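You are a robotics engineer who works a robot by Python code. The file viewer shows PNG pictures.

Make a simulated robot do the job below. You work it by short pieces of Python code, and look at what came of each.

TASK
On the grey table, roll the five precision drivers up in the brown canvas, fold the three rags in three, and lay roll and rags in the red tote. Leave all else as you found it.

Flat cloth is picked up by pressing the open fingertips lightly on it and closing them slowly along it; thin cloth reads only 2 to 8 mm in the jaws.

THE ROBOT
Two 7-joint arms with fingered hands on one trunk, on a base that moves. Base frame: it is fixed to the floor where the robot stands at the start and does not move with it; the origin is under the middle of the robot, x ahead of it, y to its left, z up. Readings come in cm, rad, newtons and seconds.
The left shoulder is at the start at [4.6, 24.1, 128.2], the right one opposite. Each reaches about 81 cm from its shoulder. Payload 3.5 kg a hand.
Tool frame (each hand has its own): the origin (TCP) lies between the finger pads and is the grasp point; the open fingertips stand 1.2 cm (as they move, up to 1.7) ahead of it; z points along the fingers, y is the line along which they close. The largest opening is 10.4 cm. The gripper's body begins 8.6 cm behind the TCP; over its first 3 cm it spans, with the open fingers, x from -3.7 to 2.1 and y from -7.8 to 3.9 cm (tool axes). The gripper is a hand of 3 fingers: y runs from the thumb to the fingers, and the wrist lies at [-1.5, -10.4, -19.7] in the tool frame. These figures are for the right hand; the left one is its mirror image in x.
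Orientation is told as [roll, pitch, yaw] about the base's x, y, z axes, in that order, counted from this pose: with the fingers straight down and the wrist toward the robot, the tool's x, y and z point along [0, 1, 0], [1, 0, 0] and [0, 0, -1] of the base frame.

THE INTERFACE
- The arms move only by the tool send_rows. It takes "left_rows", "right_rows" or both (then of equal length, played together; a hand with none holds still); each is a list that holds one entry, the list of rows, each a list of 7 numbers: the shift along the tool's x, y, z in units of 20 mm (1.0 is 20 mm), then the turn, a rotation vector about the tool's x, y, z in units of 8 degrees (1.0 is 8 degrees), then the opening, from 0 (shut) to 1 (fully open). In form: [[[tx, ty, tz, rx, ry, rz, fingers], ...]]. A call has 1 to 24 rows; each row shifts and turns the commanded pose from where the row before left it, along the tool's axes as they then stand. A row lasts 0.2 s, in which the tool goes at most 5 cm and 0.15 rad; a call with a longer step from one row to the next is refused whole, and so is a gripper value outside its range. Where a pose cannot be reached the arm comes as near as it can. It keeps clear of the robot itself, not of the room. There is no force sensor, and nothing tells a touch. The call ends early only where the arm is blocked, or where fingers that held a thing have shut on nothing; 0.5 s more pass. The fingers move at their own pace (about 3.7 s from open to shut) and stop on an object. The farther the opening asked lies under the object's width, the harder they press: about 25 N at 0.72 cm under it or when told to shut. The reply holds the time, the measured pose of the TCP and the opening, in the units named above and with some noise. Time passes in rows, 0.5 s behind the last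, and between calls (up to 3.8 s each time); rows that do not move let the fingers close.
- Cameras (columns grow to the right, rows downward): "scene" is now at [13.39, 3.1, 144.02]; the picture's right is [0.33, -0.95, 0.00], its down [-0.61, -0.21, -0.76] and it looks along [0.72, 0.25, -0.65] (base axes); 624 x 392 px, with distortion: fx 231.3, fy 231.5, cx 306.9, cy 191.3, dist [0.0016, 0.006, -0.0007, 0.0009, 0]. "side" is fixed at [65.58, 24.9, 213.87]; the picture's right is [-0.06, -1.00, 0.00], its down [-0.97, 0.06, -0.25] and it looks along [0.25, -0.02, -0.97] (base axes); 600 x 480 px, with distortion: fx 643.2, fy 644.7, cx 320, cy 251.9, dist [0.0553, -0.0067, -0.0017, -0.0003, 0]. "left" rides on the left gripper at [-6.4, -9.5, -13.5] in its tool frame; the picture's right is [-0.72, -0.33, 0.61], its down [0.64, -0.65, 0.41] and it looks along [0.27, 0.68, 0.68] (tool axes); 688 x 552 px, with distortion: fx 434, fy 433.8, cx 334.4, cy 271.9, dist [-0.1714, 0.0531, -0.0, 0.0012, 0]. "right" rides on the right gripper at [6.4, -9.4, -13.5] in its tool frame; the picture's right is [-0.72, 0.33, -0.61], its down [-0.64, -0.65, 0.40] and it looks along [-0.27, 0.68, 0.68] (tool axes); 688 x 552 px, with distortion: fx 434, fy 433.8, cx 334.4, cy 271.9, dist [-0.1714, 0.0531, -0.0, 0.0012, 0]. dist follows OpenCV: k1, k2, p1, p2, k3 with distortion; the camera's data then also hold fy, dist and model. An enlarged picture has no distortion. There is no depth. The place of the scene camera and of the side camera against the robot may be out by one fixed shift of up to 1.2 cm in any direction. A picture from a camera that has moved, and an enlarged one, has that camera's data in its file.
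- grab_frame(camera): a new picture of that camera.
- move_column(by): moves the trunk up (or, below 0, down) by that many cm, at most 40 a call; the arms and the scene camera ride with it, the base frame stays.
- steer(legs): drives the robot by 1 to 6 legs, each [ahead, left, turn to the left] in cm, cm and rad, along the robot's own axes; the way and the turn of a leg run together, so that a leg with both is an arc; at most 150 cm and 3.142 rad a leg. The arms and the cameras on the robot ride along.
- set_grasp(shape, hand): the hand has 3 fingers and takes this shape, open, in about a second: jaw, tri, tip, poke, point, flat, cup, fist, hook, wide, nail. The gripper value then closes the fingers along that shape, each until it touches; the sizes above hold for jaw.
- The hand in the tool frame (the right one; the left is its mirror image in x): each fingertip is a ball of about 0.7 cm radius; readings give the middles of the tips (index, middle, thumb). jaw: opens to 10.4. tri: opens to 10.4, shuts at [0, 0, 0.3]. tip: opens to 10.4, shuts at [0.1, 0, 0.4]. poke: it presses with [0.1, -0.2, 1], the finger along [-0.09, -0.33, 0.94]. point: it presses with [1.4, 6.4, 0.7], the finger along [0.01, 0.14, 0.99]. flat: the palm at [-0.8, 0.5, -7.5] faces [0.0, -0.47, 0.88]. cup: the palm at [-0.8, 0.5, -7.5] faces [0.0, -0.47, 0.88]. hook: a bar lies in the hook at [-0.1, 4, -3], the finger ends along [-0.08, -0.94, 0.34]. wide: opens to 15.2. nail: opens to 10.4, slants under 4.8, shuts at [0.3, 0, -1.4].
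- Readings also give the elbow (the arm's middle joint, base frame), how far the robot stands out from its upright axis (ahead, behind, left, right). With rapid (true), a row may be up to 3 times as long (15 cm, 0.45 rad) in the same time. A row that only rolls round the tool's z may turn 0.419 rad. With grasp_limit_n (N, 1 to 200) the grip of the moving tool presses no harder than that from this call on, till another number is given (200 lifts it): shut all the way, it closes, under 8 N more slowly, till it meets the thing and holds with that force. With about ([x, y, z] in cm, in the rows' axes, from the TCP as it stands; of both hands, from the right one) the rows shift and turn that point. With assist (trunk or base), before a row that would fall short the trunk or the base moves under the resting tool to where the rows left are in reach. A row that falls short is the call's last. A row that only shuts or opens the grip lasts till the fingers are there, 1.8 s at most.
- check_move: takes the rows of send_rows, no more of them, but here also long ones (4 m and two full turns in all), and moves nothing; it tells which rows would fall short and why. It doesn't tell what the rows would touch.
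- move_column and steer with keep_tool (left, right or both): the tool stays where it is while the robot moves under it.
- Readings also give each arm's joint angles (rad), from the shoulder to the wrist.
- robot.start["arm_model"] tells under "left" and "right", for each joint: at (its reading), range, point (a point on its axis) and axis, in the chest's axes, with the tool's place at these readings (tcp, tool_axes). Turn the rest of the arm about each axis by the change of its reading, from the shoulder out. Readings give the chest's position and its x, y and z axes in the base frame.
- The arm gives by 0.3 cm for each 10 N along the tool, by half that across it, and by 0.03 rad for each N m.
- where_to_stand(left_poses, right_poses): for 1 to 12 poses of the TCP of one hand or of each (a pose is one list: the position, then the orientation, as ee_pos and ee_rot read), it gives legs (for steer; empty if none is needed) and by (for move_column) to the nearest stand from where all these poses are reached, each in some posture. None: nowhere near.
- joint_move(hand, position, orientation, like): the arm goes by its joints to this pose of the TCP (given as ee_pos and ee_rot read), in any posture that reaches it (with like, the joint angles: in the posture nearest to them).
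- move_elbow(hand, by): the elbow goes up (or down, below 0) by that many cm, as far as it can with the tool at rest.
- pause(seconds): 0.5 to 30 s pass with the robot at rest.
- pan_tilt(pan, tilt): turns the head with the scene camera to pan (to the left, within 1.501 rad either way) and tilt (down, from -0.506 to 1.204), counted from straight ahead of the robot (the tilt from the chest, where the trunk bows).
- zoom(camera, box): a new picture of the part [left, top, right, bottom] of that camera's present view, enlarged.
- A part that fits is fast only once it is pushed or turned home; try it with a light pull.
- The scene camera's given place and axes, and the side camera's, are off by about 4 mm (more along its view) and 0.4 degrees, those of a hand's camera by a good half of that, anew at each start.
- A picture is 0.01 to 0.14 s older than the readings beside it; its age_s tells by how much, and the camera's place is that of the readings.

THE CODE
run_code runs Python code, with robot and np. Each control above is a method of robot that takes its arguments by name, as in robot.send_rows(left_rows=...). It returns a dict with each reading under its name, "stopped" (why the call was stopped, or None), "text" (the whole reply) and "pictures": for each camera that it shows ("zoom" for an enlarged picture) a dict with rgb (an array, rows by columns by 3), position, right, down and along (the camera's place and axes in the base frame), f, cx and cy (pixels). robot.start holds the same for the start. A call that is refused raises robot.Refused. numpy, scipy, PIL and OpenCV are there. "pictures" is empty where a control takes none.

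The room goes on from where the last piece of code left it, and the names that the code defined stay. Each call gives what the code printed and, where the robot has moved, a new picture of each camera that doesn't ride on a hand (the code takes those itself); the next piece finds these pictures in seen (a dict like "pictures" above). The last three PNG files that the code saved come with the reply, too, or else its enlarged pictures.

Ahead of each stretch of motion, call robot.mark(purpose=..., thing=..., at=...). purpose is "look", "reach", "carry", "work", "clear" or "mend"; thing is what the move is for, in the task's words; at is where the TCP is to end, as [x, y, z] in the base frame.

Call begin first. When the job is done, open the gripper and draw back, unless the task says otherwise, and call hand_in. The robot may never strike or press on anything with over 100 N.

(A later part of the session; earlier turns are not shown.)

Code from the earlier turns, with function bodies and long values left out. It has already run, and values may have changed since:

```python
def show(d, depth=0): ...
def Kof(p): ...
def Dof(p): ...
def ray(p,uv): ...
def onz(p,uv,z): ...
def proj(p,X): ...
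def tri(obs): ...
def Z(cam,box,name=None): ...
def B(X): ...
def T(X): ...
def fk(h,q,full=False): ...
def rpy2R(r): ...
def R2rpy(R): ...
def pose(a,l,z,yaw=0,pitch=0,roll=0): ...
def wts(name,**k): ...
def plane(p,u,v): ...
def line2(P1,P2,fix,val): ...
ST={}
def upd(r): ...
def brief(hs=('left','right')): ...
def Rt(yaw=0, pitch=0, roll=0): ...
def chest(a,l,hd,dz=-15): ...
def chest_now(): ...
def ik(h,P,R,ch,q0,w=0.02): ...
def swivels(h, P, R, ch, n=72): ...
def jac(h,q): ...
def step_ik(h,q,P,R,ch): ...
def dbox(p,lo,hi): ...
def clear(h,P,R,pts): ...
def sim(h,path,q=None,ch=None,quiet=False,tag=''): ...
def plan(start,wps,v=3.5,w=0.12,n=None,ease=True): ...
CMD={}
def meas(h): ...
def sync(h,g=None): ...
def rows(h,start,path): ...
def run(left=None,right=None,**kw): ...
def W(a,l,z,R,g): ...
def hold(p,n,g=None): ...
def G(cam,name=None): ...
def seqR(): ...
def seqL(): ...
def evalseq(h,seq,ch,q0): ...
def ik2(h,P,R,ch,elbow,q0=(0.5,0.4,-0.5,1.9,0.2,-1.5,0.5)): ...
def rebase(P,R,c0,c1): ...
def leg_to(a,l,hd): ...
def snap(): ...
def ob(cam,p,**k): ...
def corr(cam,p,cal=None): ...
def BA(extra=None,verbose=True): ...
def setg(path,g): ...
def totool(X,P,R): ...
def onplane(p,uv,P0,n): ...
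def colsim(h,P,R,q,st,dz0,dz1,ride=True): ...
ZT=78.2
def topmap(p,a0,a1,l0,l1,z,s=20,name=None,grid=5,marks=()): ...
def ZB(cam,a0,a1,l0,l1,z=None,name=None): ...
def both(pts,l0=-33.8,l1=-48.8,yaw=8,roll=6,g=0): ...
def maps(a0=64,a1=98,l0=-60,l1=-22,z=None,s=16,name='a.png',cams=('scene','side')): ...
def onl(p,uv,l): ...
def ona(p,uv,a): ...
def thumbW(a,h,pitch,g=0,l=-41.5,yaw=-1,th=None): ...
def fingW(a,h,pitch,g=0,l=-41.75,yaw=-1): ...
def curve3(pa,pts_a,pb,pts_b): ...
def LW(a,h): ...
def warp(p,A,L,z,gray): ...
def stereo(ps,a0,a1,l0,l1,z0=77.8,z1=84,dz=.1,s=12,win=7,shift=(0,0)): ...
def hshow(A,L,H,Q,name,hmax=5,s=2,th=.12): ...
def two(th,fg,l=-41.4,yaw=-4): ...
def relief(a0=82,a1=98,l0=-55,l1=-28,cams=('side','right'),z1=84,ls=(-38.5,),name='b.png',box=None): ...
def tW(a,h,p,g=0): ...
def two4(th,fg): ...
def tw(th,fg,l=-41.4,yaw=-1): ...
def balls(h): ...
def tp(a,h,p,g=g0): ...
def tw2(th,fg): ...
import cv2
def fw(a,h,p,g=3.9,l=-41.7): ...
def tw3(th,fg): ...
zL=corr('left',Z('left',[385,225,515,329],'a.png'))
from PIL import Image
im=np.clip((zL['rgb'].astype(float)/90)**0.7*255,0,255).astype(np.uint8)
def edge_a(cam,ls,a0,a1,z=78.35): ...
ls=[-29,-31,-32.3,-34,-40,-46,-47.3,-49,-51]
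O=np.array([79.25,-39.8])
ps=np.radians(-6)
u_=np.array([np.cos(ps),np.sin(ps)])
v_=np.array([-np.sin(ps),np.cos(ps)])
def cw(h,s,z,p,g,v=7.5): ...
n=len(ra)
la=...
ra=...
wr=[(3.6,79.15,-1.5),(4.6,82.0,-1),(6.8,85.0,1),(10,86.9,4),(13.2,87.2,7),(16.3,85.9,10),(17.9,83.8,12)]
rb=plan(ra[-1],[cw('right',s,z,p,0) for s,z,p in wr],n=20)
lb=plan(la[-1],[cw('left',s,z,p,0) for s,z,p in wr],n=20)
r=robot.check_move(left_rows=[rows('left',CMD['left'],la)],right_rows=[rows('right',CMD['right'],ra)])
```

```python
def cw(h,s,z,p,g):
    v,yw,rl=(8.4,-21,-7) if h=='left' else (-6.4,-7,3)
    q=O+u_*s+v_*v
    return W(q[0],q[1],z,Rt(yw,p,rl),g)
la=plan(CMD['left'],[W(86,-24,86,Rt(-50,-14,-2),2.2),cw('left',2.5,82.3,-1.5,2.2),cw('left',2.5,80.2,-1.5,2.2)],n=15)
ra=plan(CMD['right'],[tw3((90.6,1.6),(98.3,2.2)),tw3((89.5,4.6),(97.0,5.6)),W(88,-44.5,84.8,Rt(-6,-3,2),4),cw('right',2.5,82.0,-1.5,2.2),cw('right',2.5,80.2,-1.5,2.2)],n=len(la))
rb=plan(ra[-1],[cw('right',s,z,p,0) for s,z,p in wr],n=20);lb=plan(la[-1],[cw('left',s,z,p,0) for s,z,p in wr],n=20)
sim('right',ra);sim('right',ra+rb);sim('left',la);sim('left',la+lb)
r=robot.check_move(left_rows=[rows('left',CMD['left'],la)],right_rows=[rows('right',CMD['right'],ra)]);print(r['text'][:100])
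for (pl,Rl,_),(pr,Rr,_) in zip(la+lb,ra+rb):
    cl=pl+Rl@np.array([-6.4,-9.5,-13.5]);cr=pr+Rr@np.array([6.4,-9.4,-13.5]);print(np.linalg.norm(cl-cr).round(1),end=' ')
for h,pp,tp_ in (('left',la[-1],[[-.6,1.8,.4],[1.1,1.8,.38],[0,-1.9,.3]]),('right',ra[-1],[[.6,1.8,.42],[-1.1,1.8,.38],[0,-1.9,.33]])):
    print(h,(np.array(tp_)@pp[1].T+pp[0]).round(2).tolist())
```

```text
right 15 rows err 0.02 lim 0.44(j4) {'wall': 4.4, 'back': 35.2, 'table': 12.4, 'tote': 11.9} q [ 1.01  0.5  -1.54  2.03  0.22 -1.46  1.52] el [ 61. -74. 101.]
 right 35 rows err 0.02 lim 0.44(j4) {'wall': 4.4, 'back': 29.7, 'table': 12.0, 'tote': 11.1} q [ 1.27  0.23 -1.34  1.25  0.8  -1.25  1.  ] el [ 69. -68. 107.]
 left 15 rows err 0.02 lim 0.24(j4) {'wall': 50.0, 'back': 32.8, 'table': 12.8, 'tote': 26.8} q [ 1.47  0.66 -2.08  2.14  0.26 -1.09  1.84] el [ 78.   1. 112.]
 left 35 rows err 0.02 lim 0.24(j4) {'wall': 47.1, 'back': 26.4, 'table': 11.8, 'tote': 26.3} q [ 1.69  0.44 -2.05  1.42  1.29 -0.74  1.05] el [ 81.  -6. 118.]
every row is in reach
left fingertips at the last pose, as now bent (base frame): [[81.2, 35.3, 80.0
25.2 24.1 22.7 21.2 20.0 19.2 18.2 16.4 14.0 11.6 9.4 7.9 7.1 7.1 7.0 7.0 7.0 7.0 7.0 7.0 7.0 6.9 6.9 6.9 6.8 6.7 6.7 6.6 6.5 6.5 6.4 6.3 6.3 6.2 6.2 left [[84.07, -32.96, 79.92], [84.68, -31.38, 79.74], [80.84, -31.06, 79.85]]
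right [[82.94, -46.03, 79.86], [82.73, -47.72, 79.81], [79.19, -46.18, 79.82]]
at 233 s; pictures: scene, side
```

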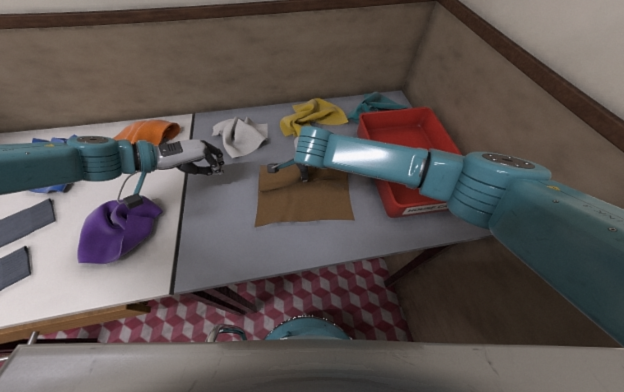

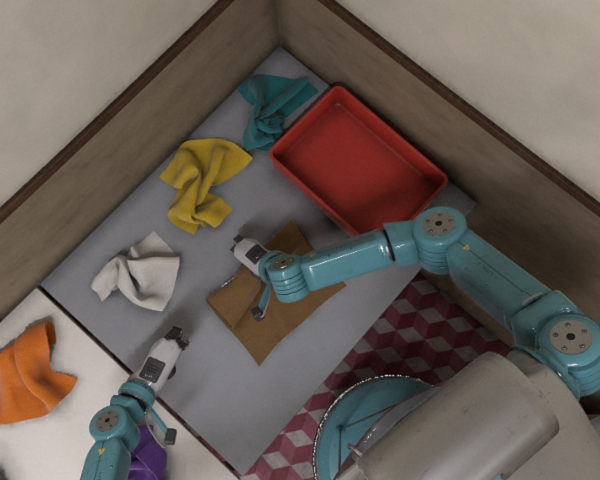

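```python
robot.mark(purpose='reach',thing='free edge of the brown canvas',at=B(ra[-1][0]).tolist())
run(left=la,right=ra,grasp_limit_n=7)
print(balls('left'),balls('right'));brief()
G('left','a.png'); G('right','b.png'); maps(74,102,-58,-24,name='c.png')
```

```text
left at [ 82.55 -31.73  80.18] err [-0.07 -0.03 -0.02] rot [ 0.1  0.1 -0.2] w 2.18
right at [ 81.11 -46.36  80.29] err [0.04 0.07 0.09] rot [ 0.2  0.1 -0.2] w 2.41
[[83.97, -32.96, 1.75], [84.57, -31.36, 1.52], [80.7, -31.07, 1.61]] [[83.15, -46.01, 1.76], [82.81, -47.68, 1.74], [79.27, -46.04, 1.75]]
left T [ 82.55 -31.73  80.18] rpy [ -7.   -1.4 -21.2] w 2.18 elbow [ 77.   1. 111.] q [1.415, 0.679, -2.016, 2.14, 0.265, -1.101, 1.787] tips [[-0.59, 1.76, 0.35], [1.14, 1.74, 0.37], [-0.01, -1.97, 0.33]]
right T [ 81.11 -46.36  80.29] rpy [ 3.2 -1.4 -7.2] w 2.41 elbow [ 61. -74. 102.] q [1.009, 0.496, -1.534, 2.025, 0.225, -1.461, 1.52] tips [[0.58, 1.98, 0.41], [-1.12, 1.85, 0.33], [0.07, -1.87, 0.3]]
t 236.9 base [ 39.71 -33.47] -10.1 chest [ 44.68 -34.7  119.56] bow 7.8 out [48.0, 24.0, 48.0, 42.0] stopped None
at 237 s; pictures: scene, side, a.png, b.png, c.png
```

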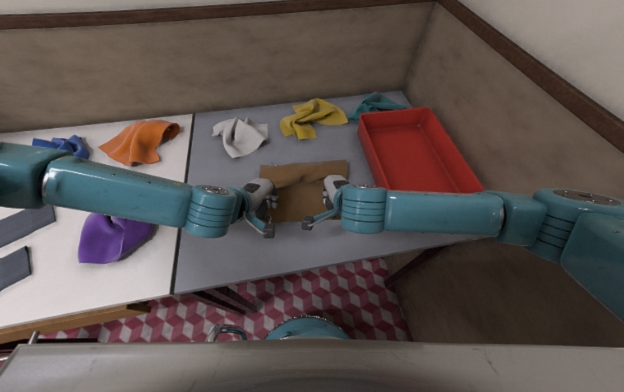

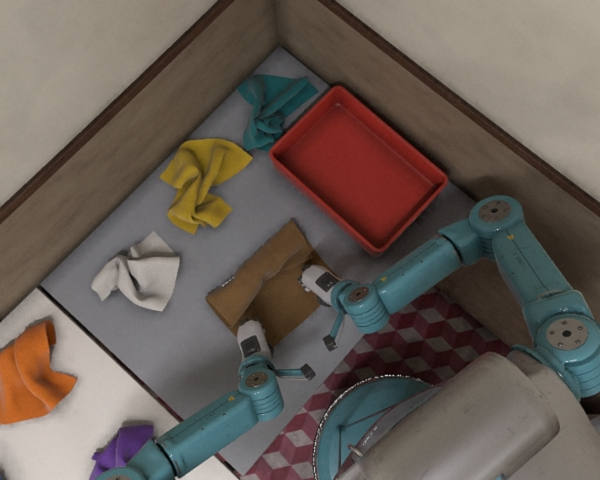

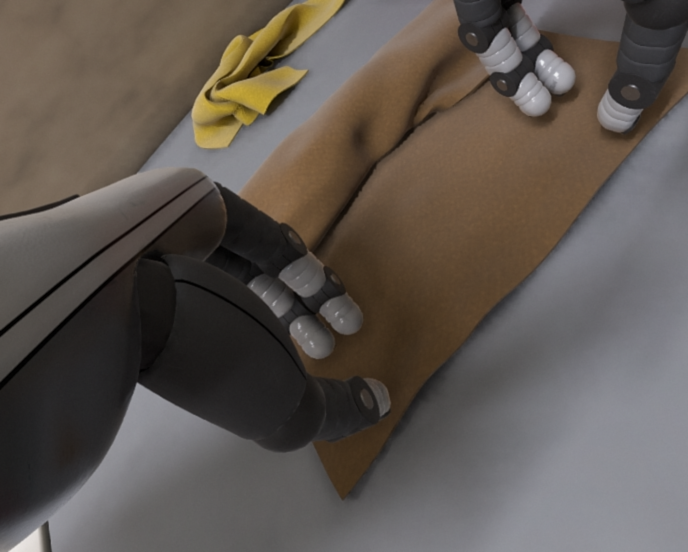

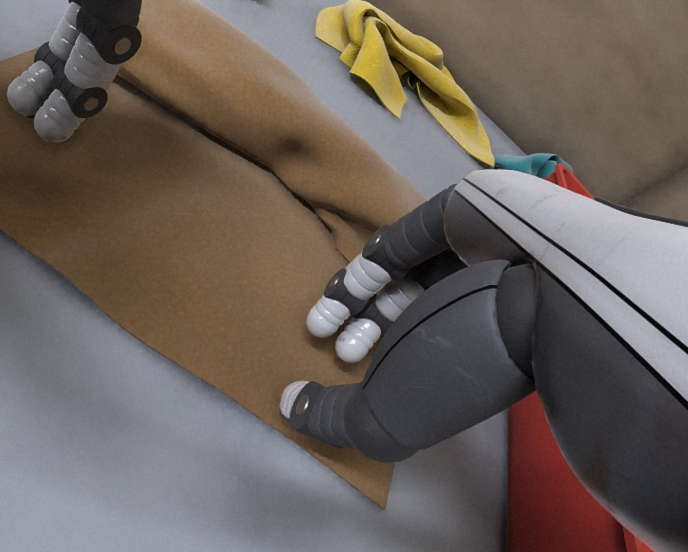

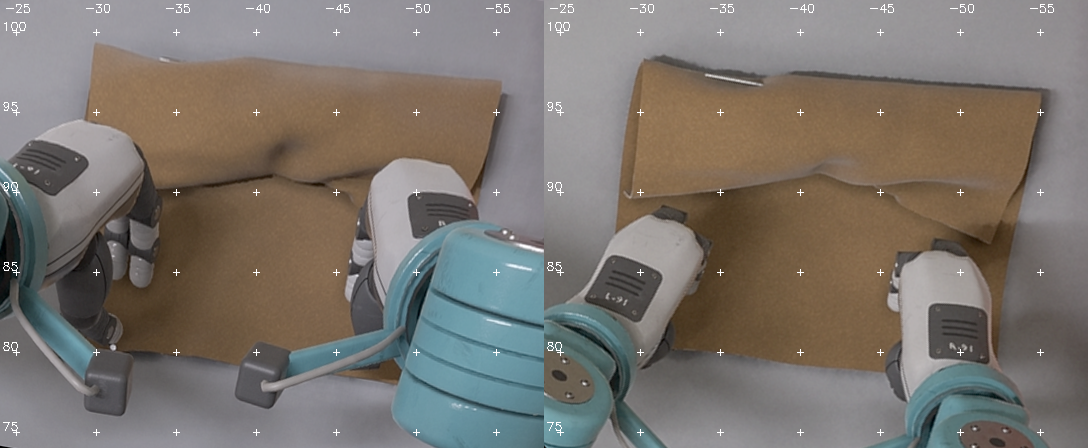

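```python
def cz(h): return 79.13 if h=='left' else 79.10
P={}
for h in ('left','right'):
    d=plan(CMD[h],[cw(h,2.5,cz(h),-1.5,2.2)],n=3)
    c=plan(d[-1],[cw(h,3.1,cz(h),-1.5,0)],n=6,ease=False)
    P[h]=d+c+hold(c[-1],2)
robot.mark(purpose='reach',thing='free edge of the brown canvas',at=B(P['right'][-1][0]).tolist())
run(left=P['left'],right=P['right'],grasp_limit_n=7)
print(balls('left'),balls('right'))
def tipd(h):
    t=np.array(ST[h+'_fingertips']);return np.linalg.norm(t[:2]-t[2],axis=1).round(2)
print(tipd('left'),tipd('right'))
G('left','a.png'); G('right','b.png')
```

```text
left at [ 83.29 -31.86  79.35] err [ 0.08 -0.09  0.22] rot [ 0.1 -0.1 -0.2] w 0.0
right at [ 81.61 -46.45  79.18] err [-0.06  0.04  0.08] rot [ 0.2 -0.  -0.2] w 1.22
[[83.42, -32.61, 0.69], [83.99, -30.98, 0.62], [82.73, -31.7, 0.78]] [[82.41, -45.96, 0.82], [82.48, -47.65, 0.6], [81.02, -46.29, 1.02]]
[1.15 1.47] [1.44 2.04]
at 240 s; pictures: scene, side, a.png, b.png
```

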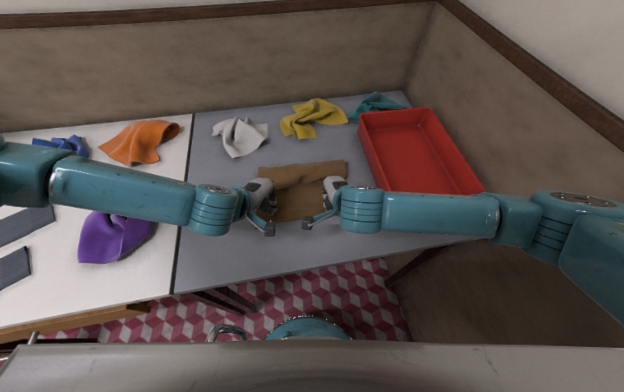

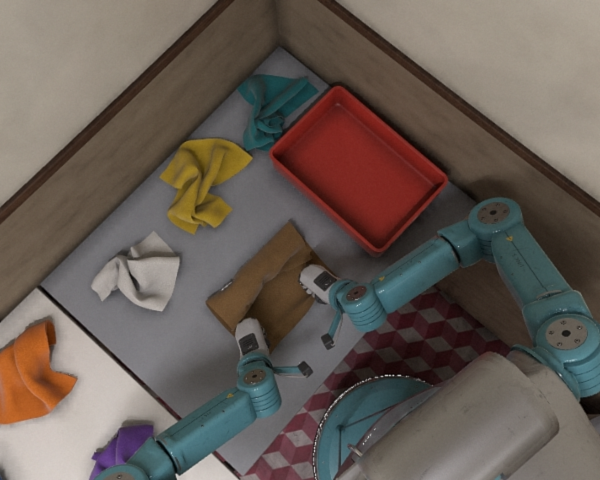

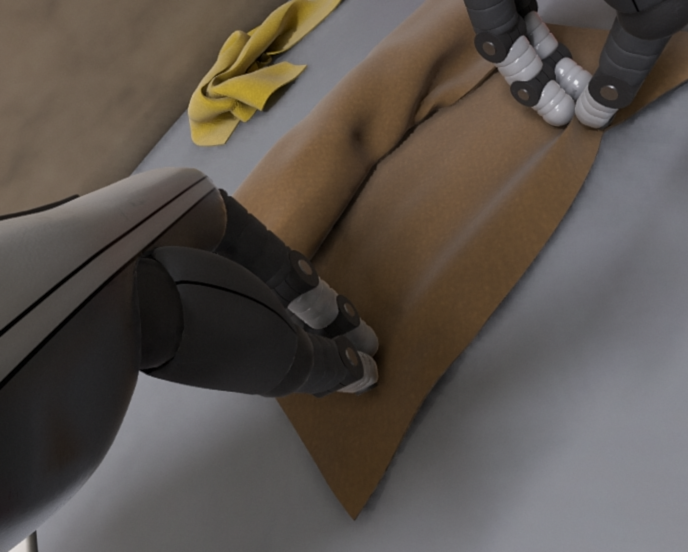

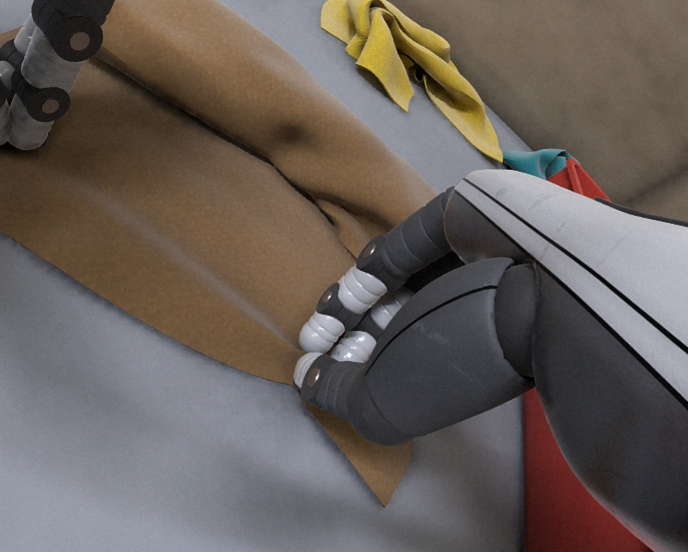

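```python
Z('left',[500,40,660,168],'a.png'); Z('right',[250,290,430,434],'b.png')
pL=corr('left',G('left','c.png'))
for uv in [(356,519),(400,440),(432,388),(480,325),(540,247)]: print(T(onz(pL,uv,78.35)).round(2))
```

```text
[ 79.16 -27.47  78.35]
[ 79.77 -30.65  78.35]
[ 80.05 -32.87  78.35]
[ 80.03 -35.84  78.35]
[ 79.88 -39.71  78.35]
at 240 s; pictures: a.png, b.png, c.png
```

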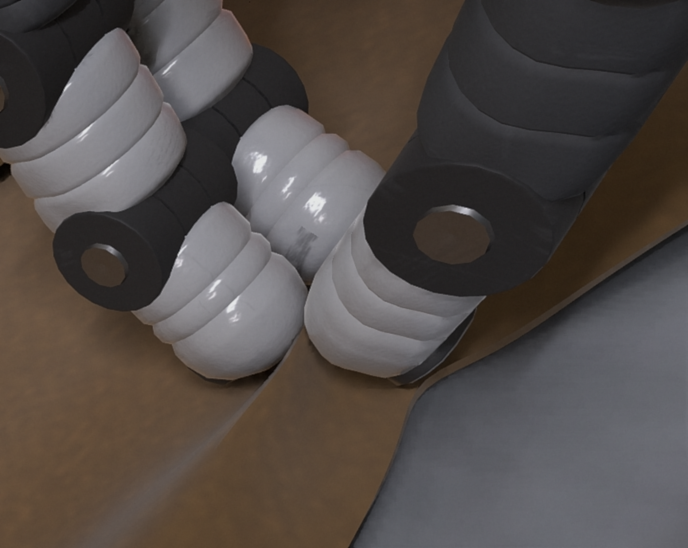

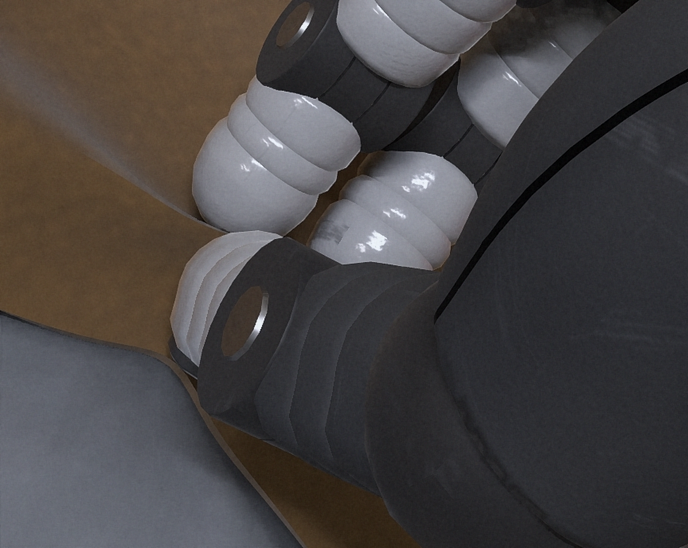

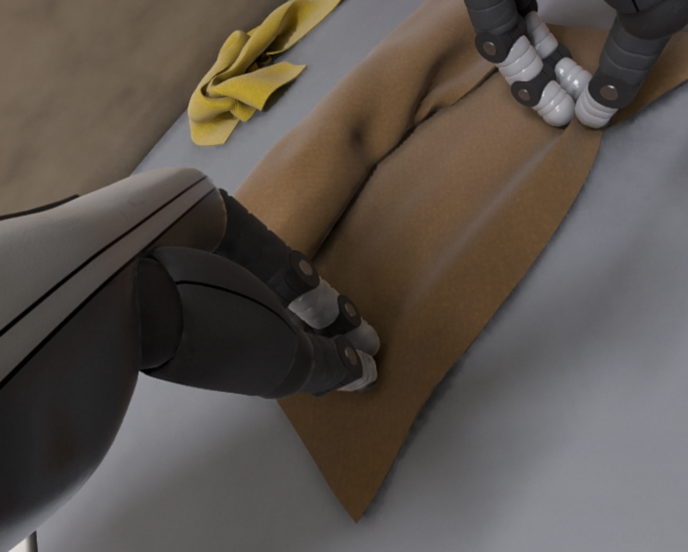

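```python
def cw(h,s,z,p,g):
    v,yw,rl=(8.7,-24,-3.8) if h=='left' else (-6.4,-7,3)
    q=O+u_*s+v_*v
    return W(q[0],q[1],z,Rt(yw,p,rl),g)
pp=cw('left',2.1,79.07,-2.2,2.2)
print((np.array([[-.6,1.8,.37],[1.1,1.8,.38],[0,-1.9,.32]])@pp[1].T+pp[0]-[0,0,ZT]).round(2).tolist())
cl=pp[0]+pp[1]@np.array([-6.4,-9.5,-13.5]);cr=CMD['right'][0]+CMD['right'][1]@np.array([6.4,-9.4,-13.5]);print(np.linalg.norm(cl-cr))
a1=plan(CMD['left'],[cw('left',2.8,80.0,-2,1.0),cw('left',2.1,80.0,-2.2,2.2)],n=5,ease=False)
a1=[(p,R,min(2.2,0.6*(i+1))) for i,(p,R,g) in enumerate(a1)]
a2=plan(a1[-1],[pp],n=3)
c=plan(a2[-1],[cw('left',2.7,79.07,-2.2,0)],n=6,ease=False)
robot.mark(purpose='mend',thing='free edge of the brown canvas',at=B(c[-1][0]).tolist())
run(left=a1+a2+c+hold(c[-1],2),grasp_limit_n=7)
print(balls('left'),balls('right'));print(tipd('left'),tipd('right'))
G('left','a.png'); G('right','b.png')
```

```text
[[83.65, -32.67, 0.61], [84.34, -31.13, 0.49], [80.52, -30.62, 0.48]]
7.573247526261304
left at [ 82.88 -31.47  79.12] err [ 0.04 -0.04  0.05] rot [0.  0.1 0.2] w 0.7
[[83.21, -32.21, 0.76], [83.96, -30.79, 0.54], [82.4, -31.44, 0.73]] [[82.48, -46.0, 0.72], [82.24, -47.64, 0.59], [81.06, -46.19, 0.87]]
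[1.12 1.7 ] [1.44 1.89]
at 244 s; pictures: scene, side, a.png, b.png
```

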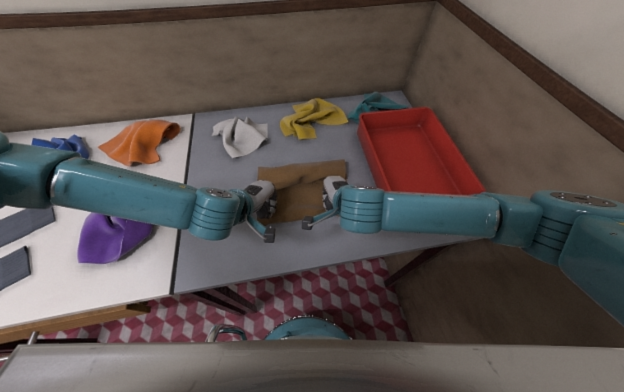

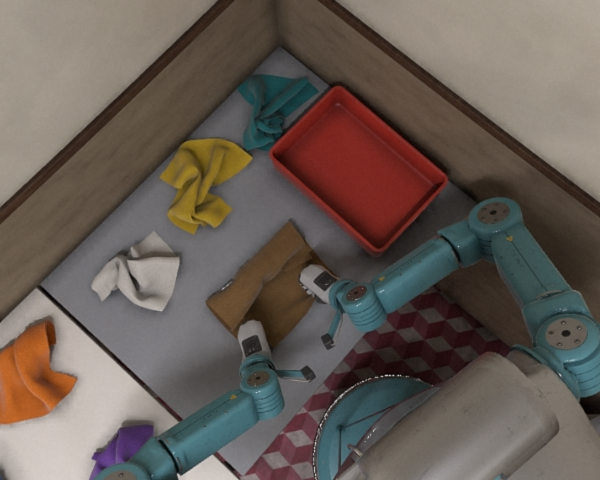

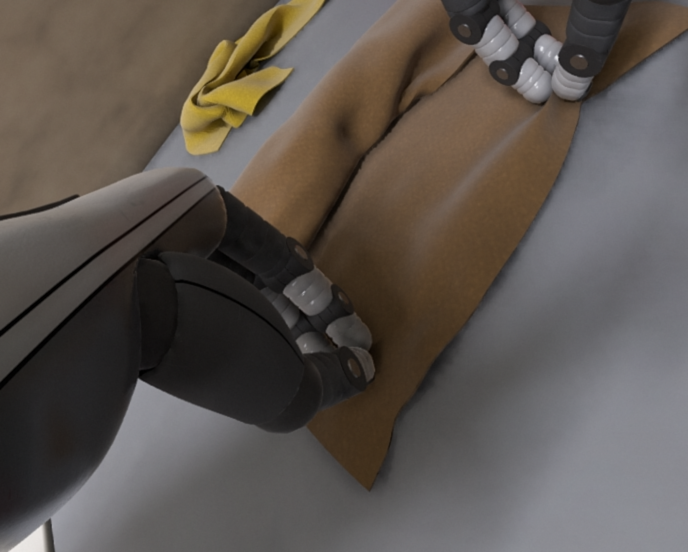

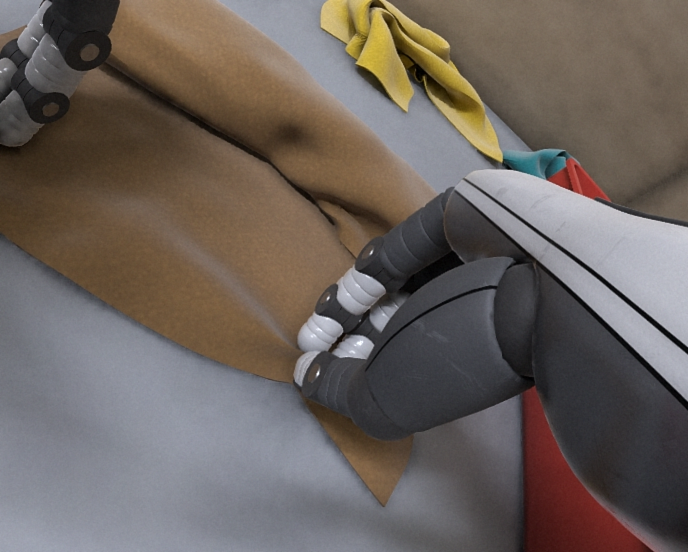

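```python
l1=plan(CMD['left'],[cw('left',2.9,80.2,-2,0),cw('left',3.6,82.2,-1,0)],n=5,ease=False)
r1=plan(CMD['right'],[cw('right',3.3,80.2,-1.5,0),cw('right',4.0,82.2,-1,0)],n=5,ease=False)
robot.mark(purpose='work',thing='brown canvas roll',at=B(cw('right',17,83.8,10,0)[0]).tolist())
run(left=l1,right=r1,grasp_limit_n=9)
print(balls('left'),balls('right'));print(tipd('left'),tipd('right'))
G('left','a.png'); G('right','b.png')
```

```text
STOPPED stopped in row 5 (left hand): the held thing left the tool; the commanded pose is now the measured one
clock: 245.0
left_ee_pos: [81.35, 36.8, 81.85]
left_ee_rot: [-0.063, -0.021, 0.37]
left_grip_width: 0.0
left_shape: jaw
left_fingertips: [[-0.69, 0.45, 0.37], [1.11, 0.31, 0.39], [0.06, -0.49, 0.31]]
left_joint angles: [1.501, 0.67, -2.03, 2.154, 0.354, -1.112, 1.709]
left_elbow: [54.6, 55.6, 112.7]
right_ee_pos: [91.13, 25.39, 81.92]
right_ee_rot: [0.056, -0.016, 0.66]
right_grip_width: 0.48
right_shape: jaw
right_fingertips: [[0.52, 0.66, 0.34], [-1.12, 0.59, 0.16], [0.0, -0.49, 0.1]]
right_joint angles: [1.061, 0.49, -1.508, 2.021, 0.297, -1.471, 1.496]
right_elbow: [96.6, -8.4, 102.4]
left joints allow a turn about the tool's z of: [1.047, -1.745]
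right joints allow a turn about the tool's z of: [1.745, -1.222]
trunk travel left (down, up): [-28.8, 46.6]
robot x, y, heading: [51.75, 4.41, 0.609]
stands out: [49.0, 24.0, 48.0, 42.0]
chest position: [56.15, 7.07, 119.42]
chest axes: [[0.8137, 0.565, -0.1369], [-0.5703, 0.8214, -0.0001], [0.1124, 0.0781, 0.9906]]
head pan, tilt: [0.0, 1.0]
stopped in row 5 (left hand): the held thing left the tool; the commanded pose is now the measured one
[[83.68, -32.34, 3.33], [84.27, -30.64, 3.2], [83.12, -31.27, 3.33]] [[83.12, -46.03, 3.42], [82.84, -47.66, 3.51], [81.91, -46.42, 3.61]]
[1.2  1.32] [1.28 1.56]
at 245 s; pictures: scene, side, a.png, b.png
```

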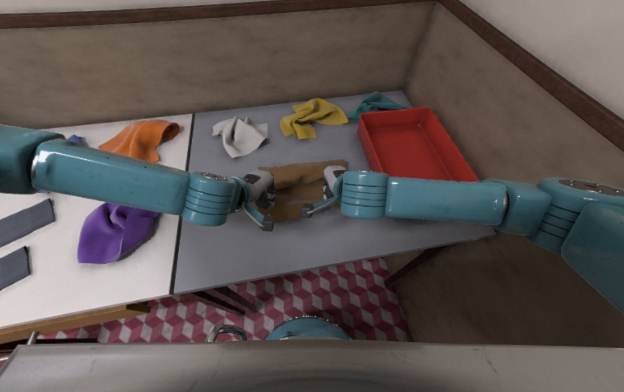

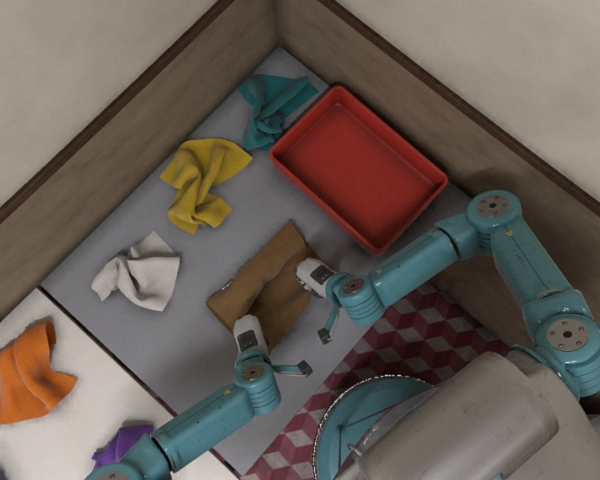

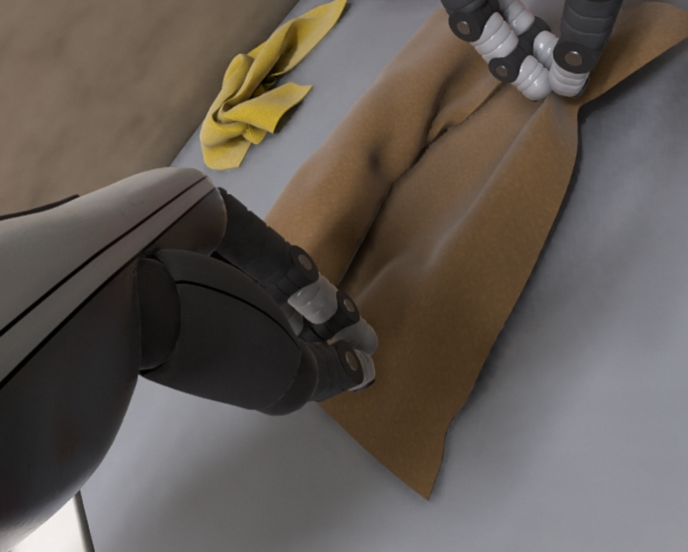

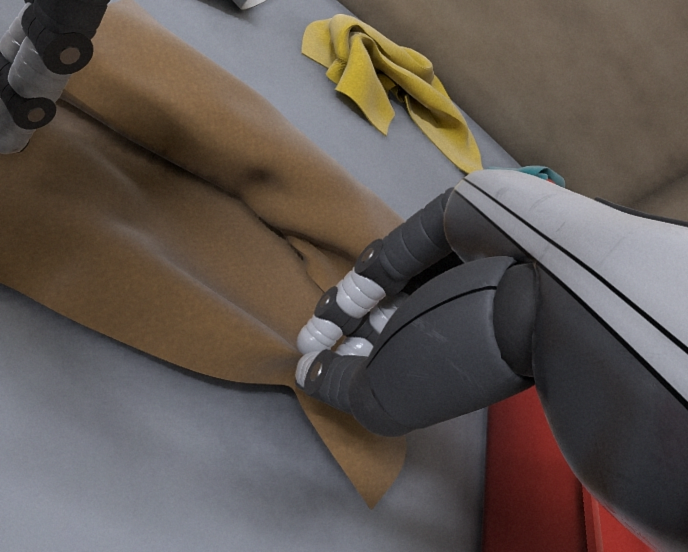

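```python
sync('left',0);sync('right',0)
zS=ZB('scene',76,99,-56,-24,name='a.png'); zD=ZB('side',76,99,-56,-24,name='b.png')
pL=corr('left',G('left'));pR=corr('right',G('right'))
# edge curve from both hand cameras
eL=[(430,498),(440,465),(446,430),(470,385),(500,320),(535,255),(560,200),(577,150),(580,108)]
eR=[(0,285),(60,310),(120,343),(180,368),(240,384),(290,387)]
for uv in eR:
    best=None
    for z in np.arange(78.3,83,.05):
        X=onz(pR,uv,z);q=proj(pL,[X])[0]
        E=np.array(eL,float);d=min(np.linalg.norm(q-(E[i]+np.clip((q-E[i])@(E[i+1]-E[i])/np.sum((E[i+1]-E[i])**2),0,1)*(E[i+1]-E[i]))) for i in range(len(E)-1))
        if best is None or d<best[0]: best=(d,T(X))
    print(uv,round(best[0],1),best[1].round(2))
for uv in eL[:4]: print(T(onz(pL,uv,78.4)).round(2))
```

```text
(0, 285) 1.4 [ 78.41 -36.01  83.  ]
(60, 310) 0.0 [ 79.38 -37.41  81.2 ]
(120, 343) 1.4 [ 78.7  -39.57  83.  ]
(180, 368) 4.2 [ 78.92 -41.44  83.  ]
(240, 384) 0.8 [ 80.89 -44.35  79.75]
(290, 387) 0.5 [ 81.5  -46.18  80.4 ]
[ 78.91 -28.69  78.4 ]
[ 79.35 -29.95  78.4 ]
[ 79.97 -31.21  78.4 ]
[ 80.19 -33.28  78.4 ]
at 248 s; pictures: a.png, b.png
```

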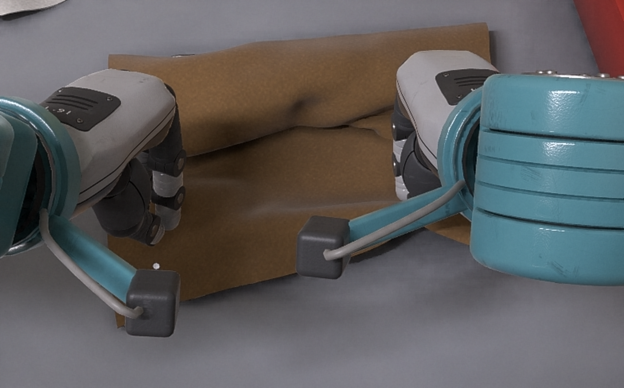

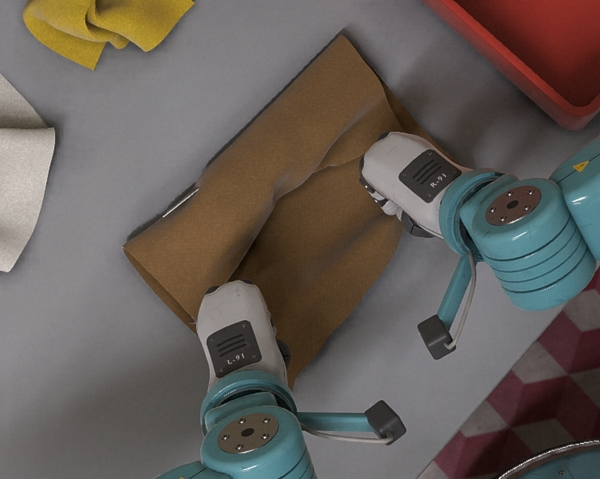

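```python
for uv in [(430,498),(375,452),(322,405)]: print(T(onz(pL,uv,78.4)).round(2))
RLp=Rt(-14,-1.8,-4.5)
tl=np.array([[-.6,2.3,.37],[1.1,2.3,.37],[0,-2.4,.31]])
pc_=np.array([80.35,-30.35,78.2+.42])-RLp@tl[2]
print(pc_,(tl@RLp.T+pc_-[0,0,ZT]).round(2).tolist())
a1=plan(CMD['left'],[(pc_+[0,0,1.6],RLp,3.2)],n=6)
a1=[(p,R,min(3.2,0.6*(i+1))) for i,(p,R,g) in enumerate(a1)]
a2=plan(a1[-1],[(pc_,RLp,3.2)],n=4)
c=plan(a2[-1],[(pc_+RLp[:,1]*[1,1,0]*.9,RLp,0)],n=10,ease=False)
cr=CMD['right'][0]+CMD['right'][1]@np.array([6.4,-9.4,-13.5])
print([ (p+R@np.array([-6.4,-9.5,-13.5])-cr).round(1).tolist() for p,R,g in (a1+a2+c)[3::4]])
r=robot.check_move(left_rows=[rows('left',CMD['left'],a1+a2+c)]);print(r['text'][:200])
```

```text
[ 78.91 -28.69  78.4 ]
[ 82.1  -28.55  78.4 ]
[ 86.04 -28.43  78.4 ]
[ 82.67 -30.9   79.  ] [[84.76, -32.07, 0.55], [85.18, -30.43, 0.42], [80.35, -30.35, 0.42]]
[[-1.7, 6.3, -1.0], [-1.8, 6.0, -2.1], [-1.6, 6.0, -2.9], [-1.3, 5.9, -2.9], [-0.9, 5.8, -2.9]]
every row is in reach
left fingertips at the last pose, as now bent (base frame): [[81.8, 36.8, 78.7], [80.7, 38.1, 78.5], [80.7, 36.8, 78.7]]
at 250 s; pictures: scene, side
```

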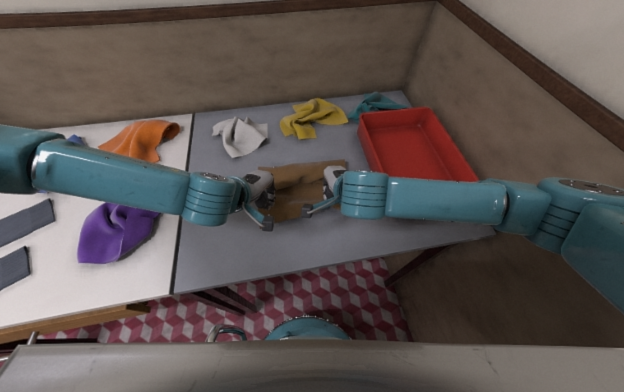

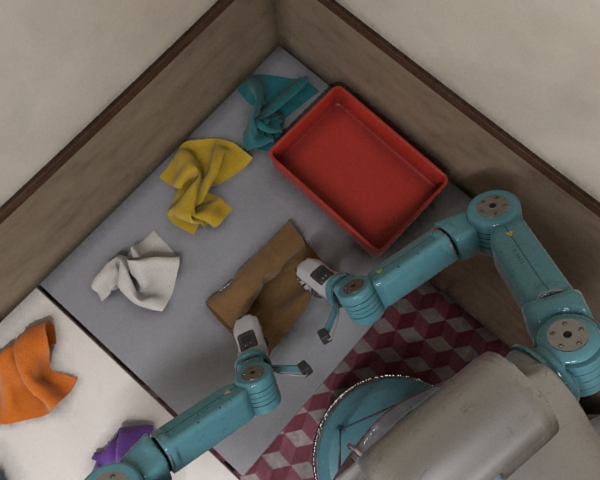

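```python
robot.mark(purpose='mend',thing='free edge of the brown canvas',at=B(c[-1][0]).tolist())
run(left=a1+a2+c+hold(c[-1],2),grasp_limit_n=8)
print(balls('left'),tipd('left'),ST['left_grip_width'])
Z('left',[240,260,500,520],'a.png'); G('right','b.png')
```

```text
left at [ 83.51 -31.14  79.08] err [-0.04 -0.02  0.08] rot [0.2 0.  0. ] w 1.26
[[84.13, -31.9, 0.82], [84.81, -30.37, 0.72], [82.81, -31.07, 0.9]] [1.56 2.13] 1.26
at 256 s; pictures: scene, side, a.png, b.png
```

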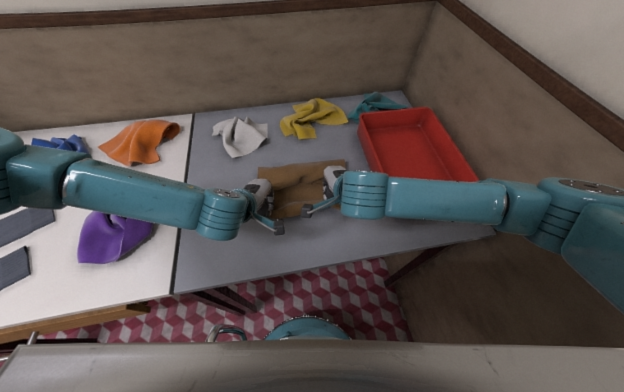

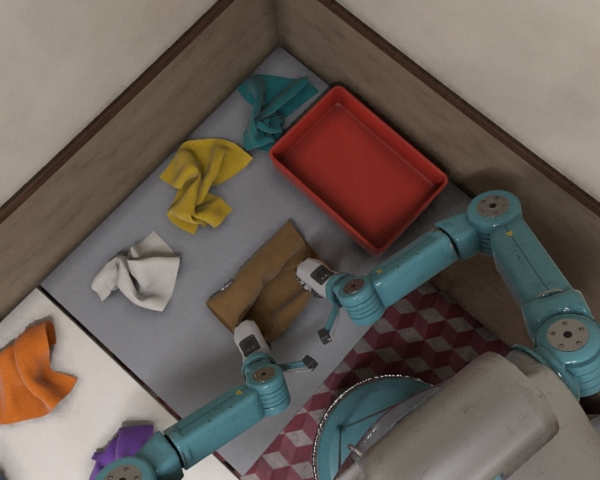

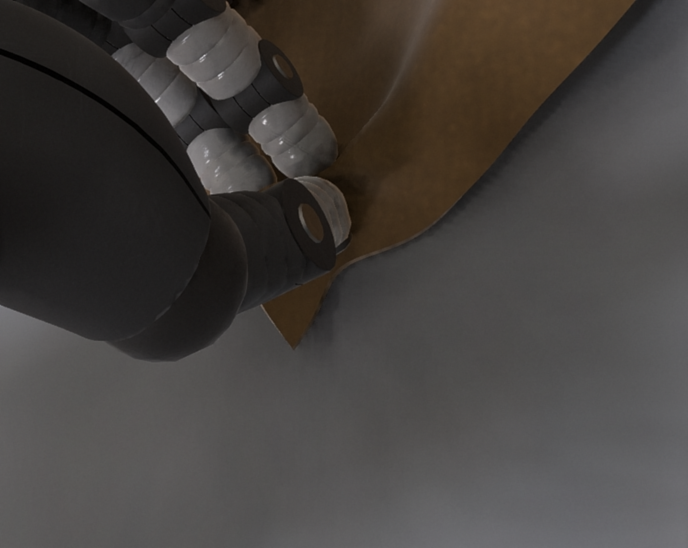

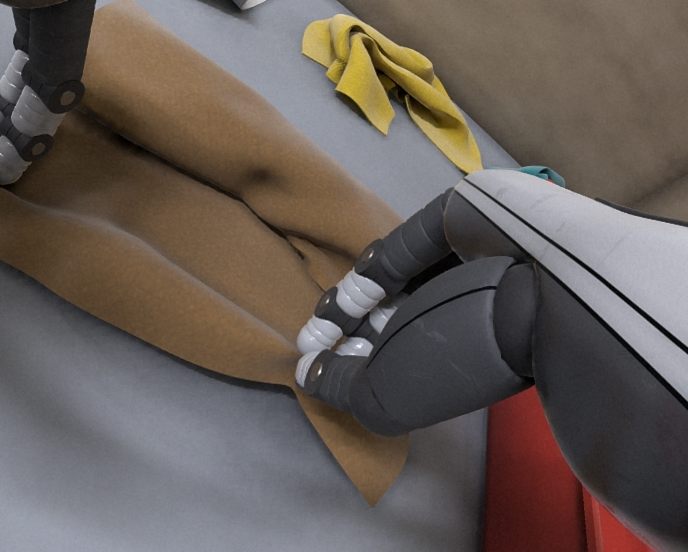

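```python
from scipy.spatial.transform import Rotation as Ro
V3=np.r_[v_,0.]
def cv_(h,s,v,z,dp,R0,g=0):
    q=O+u_*s+v_*v
    return W(q[0],q[1],z,Ro.from_rotvec(V3*np.radians(dp)).as_matrix()@R0,g)
R0L=CMD['left'][1];R0R=CMD['right'][1]
print((Ro.from_rotvec(V3*np.radians(12)).as_matrix()@R0R)[:,2])
for h in ('left','right'): d=CMD[h][0][:2]-O;print(h,d@u_,d@v_)
Lw=[(3.7,9.1,80.6,0),(4.4,9.1,82.2,0),(5.8,9.2,83.8,1),(8.1,9.2,85.1,3),(10.8,9.2,85.7,5),(13.1,9.2,85.2,8),(14.6,9.2,84.1,10),(15.3,9.2,83.0,12)]
Rw=[(4.1,-6.4,82.3,0),(4.7,-6.4,83.2,0),(6.2,-6.4,84.8,1),(8.6,-6.4,86.3,3),(11.6,-6.4,87.1,5),(14.4,-6.4,86.7,8),(16.5,-6.4,85.4,10),(17.6,-6.4,83.9,12)]
def chain(h,ws,k=2):
    out=[];cur=CMD[h]
    for w in ws:
        out+=plan(cur,[w],n=k,ease=False);cur=out[-1]
    return out
l1=chain('left',[cv_('left',*w,R0L) for w in Lw]);r1=chain('right',[cv_('right',*w,R0R) for w in Rw])
sim('left',l1);sim('right',r1)
robot.mark(purpose='work',thing='brown canvas roll',at=B(r1[-1][0]).tolist())
run(left=l1,right=r1,grasp_limit_n=9)
print(balls('left'),balls('right'));print(tipd('left'),tipd('right'))
G('left','a.png'); G('right','b.png'); maps(78,106,-58,-24,name='c.png')
```

```text
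[-0.18  0.08 -0.98]
left 3.366224395325513 9.079605224416254
right 3.8236631503408693 -6.320140553283464
 left 16 rows err 0.01 lim 0.37(j4) {'wall': 47.2, 'back': 30.0, 'table': 12.5, 'tote': 25.3} q [ 1.59  0.54 -1.91  1.61  0.99 -0.9   1.33] el [ 80.  -3. 115.]
 right 16 rows err 0.01 lim 0.49(j4) {'wall': 4.5, 'back': 30.2, 'table': 15.0, 'tote': 13.0} q [ 1.27  0.25 -1.35  1.29  0.78 -1.26  1.03] el [ 68. -68. 107.]
left at [ 95.49 -32.26  82.97] err [ 0.06 -0.01 -0.03] rot [-0.  -0.2 -0.2] w 0.78
right at [ 96.11 -48.01  83.89] err [ 0.03 -0.01 -0.01] rot [0.1 0.  0.2] w 0.48
[[95.98, -33.05, 4.42], [96.49, -31.43, 4.26], [94.95, -32.17, 4.81]] [[96.76, -47.55, 5.26], [96.51, -49.18, 5.36], [95.61, -47.95, 5.69]]
[1.41 1.79] [1.28 1.56]
at 259 s; pictures: scene, side, a.png, b.png, c.png
```

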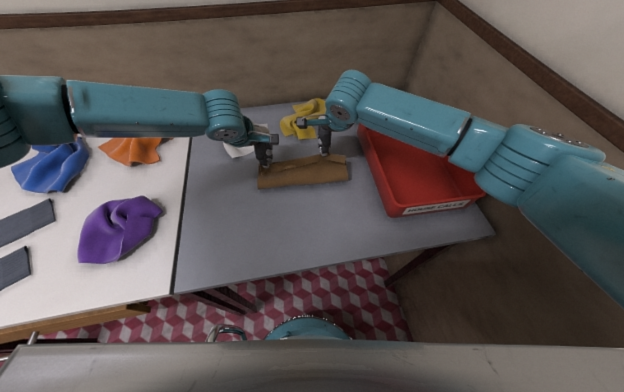

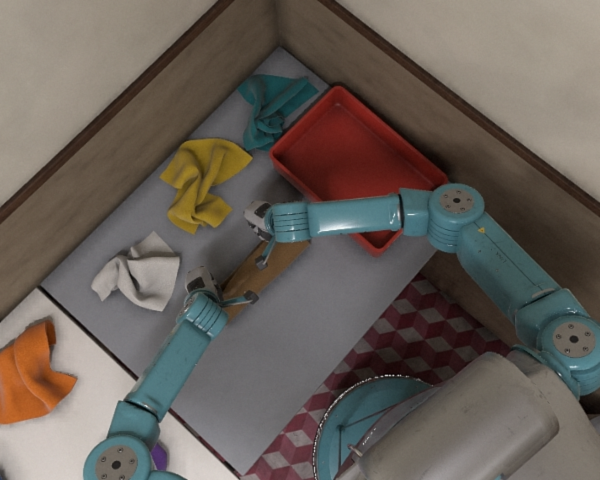

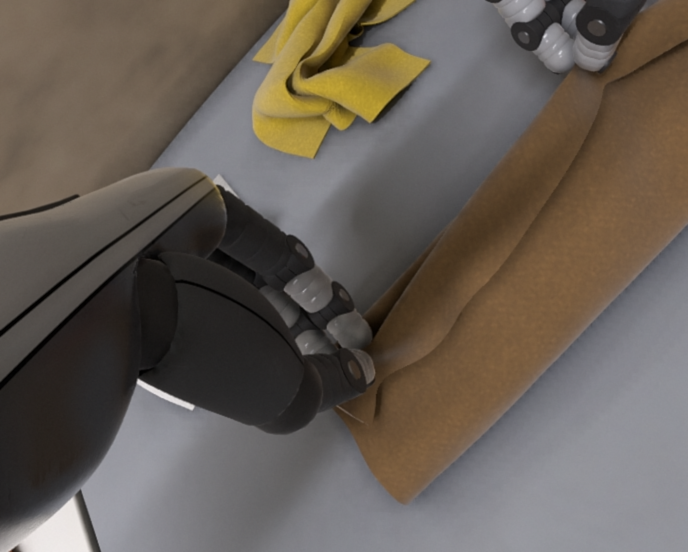

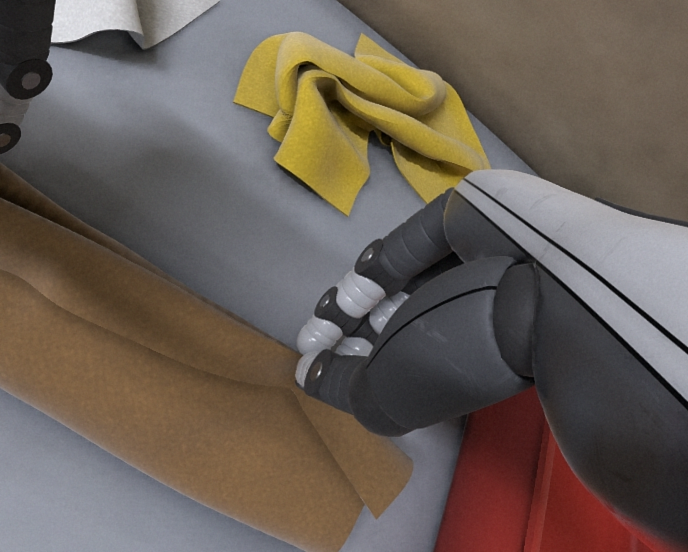

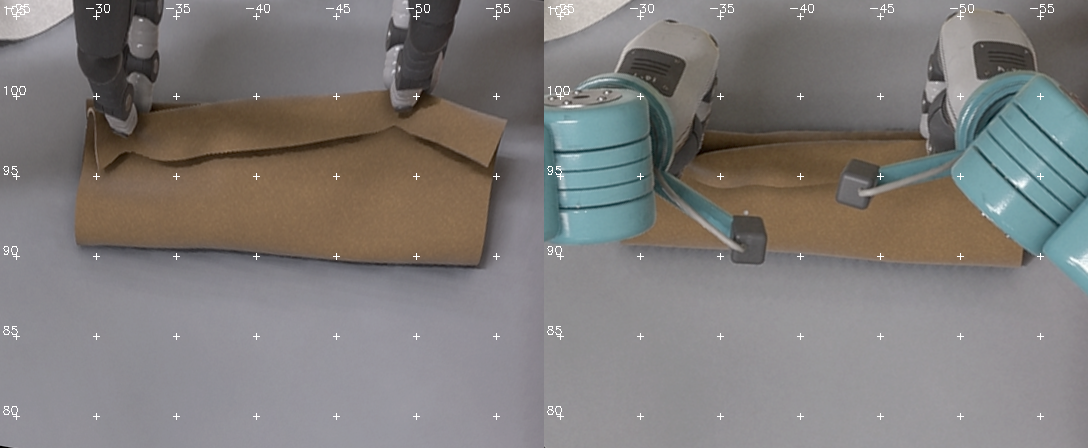

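```python
l1=chain('left',[cv_('left',16.3,9.2,82.6,13,R0L),cv_('left',17.0,9.2,82.0,14,R0L)]);r1=chain('right',[cv_('right',18.7,-6.4,83.3,13,R0R),cv_('right',19.5,-6.4,82.4,14,R0R)])
sim('right',r1)
run(left=l1,right=r1,grasp_limit_n=9)
print(tipd('left'),tipd('right'))
G('left','a.png'); G('right','b.png'); maps(78,106,-58,-24,name='c.png')
```

```text
right 4 rows err 0.02 lim 0.57(j2) {'wall': 11.1, 'back': 27.8, 'table': 16.6, 'tote': 12.9} q [ 1.27  0.17 -1.34  1.09  0.83 -1.2   0.92] el [ 69. -66. 107.]
left at [ 97.06 -32.46  82.02] err [-0.05 -0.04  0.02] rot [ 0.2 -0.  -0.3] w 0.78
right at [ 97.99 -48.15  82.4 ] err [0.02 0.05 0.  ] rot [-0.2 -0.   0.1] w 0.48
[1.41 1.79] [1.28 1.56]
at 261 s; pictures: scene, side, a.png, b.png, c.png
```

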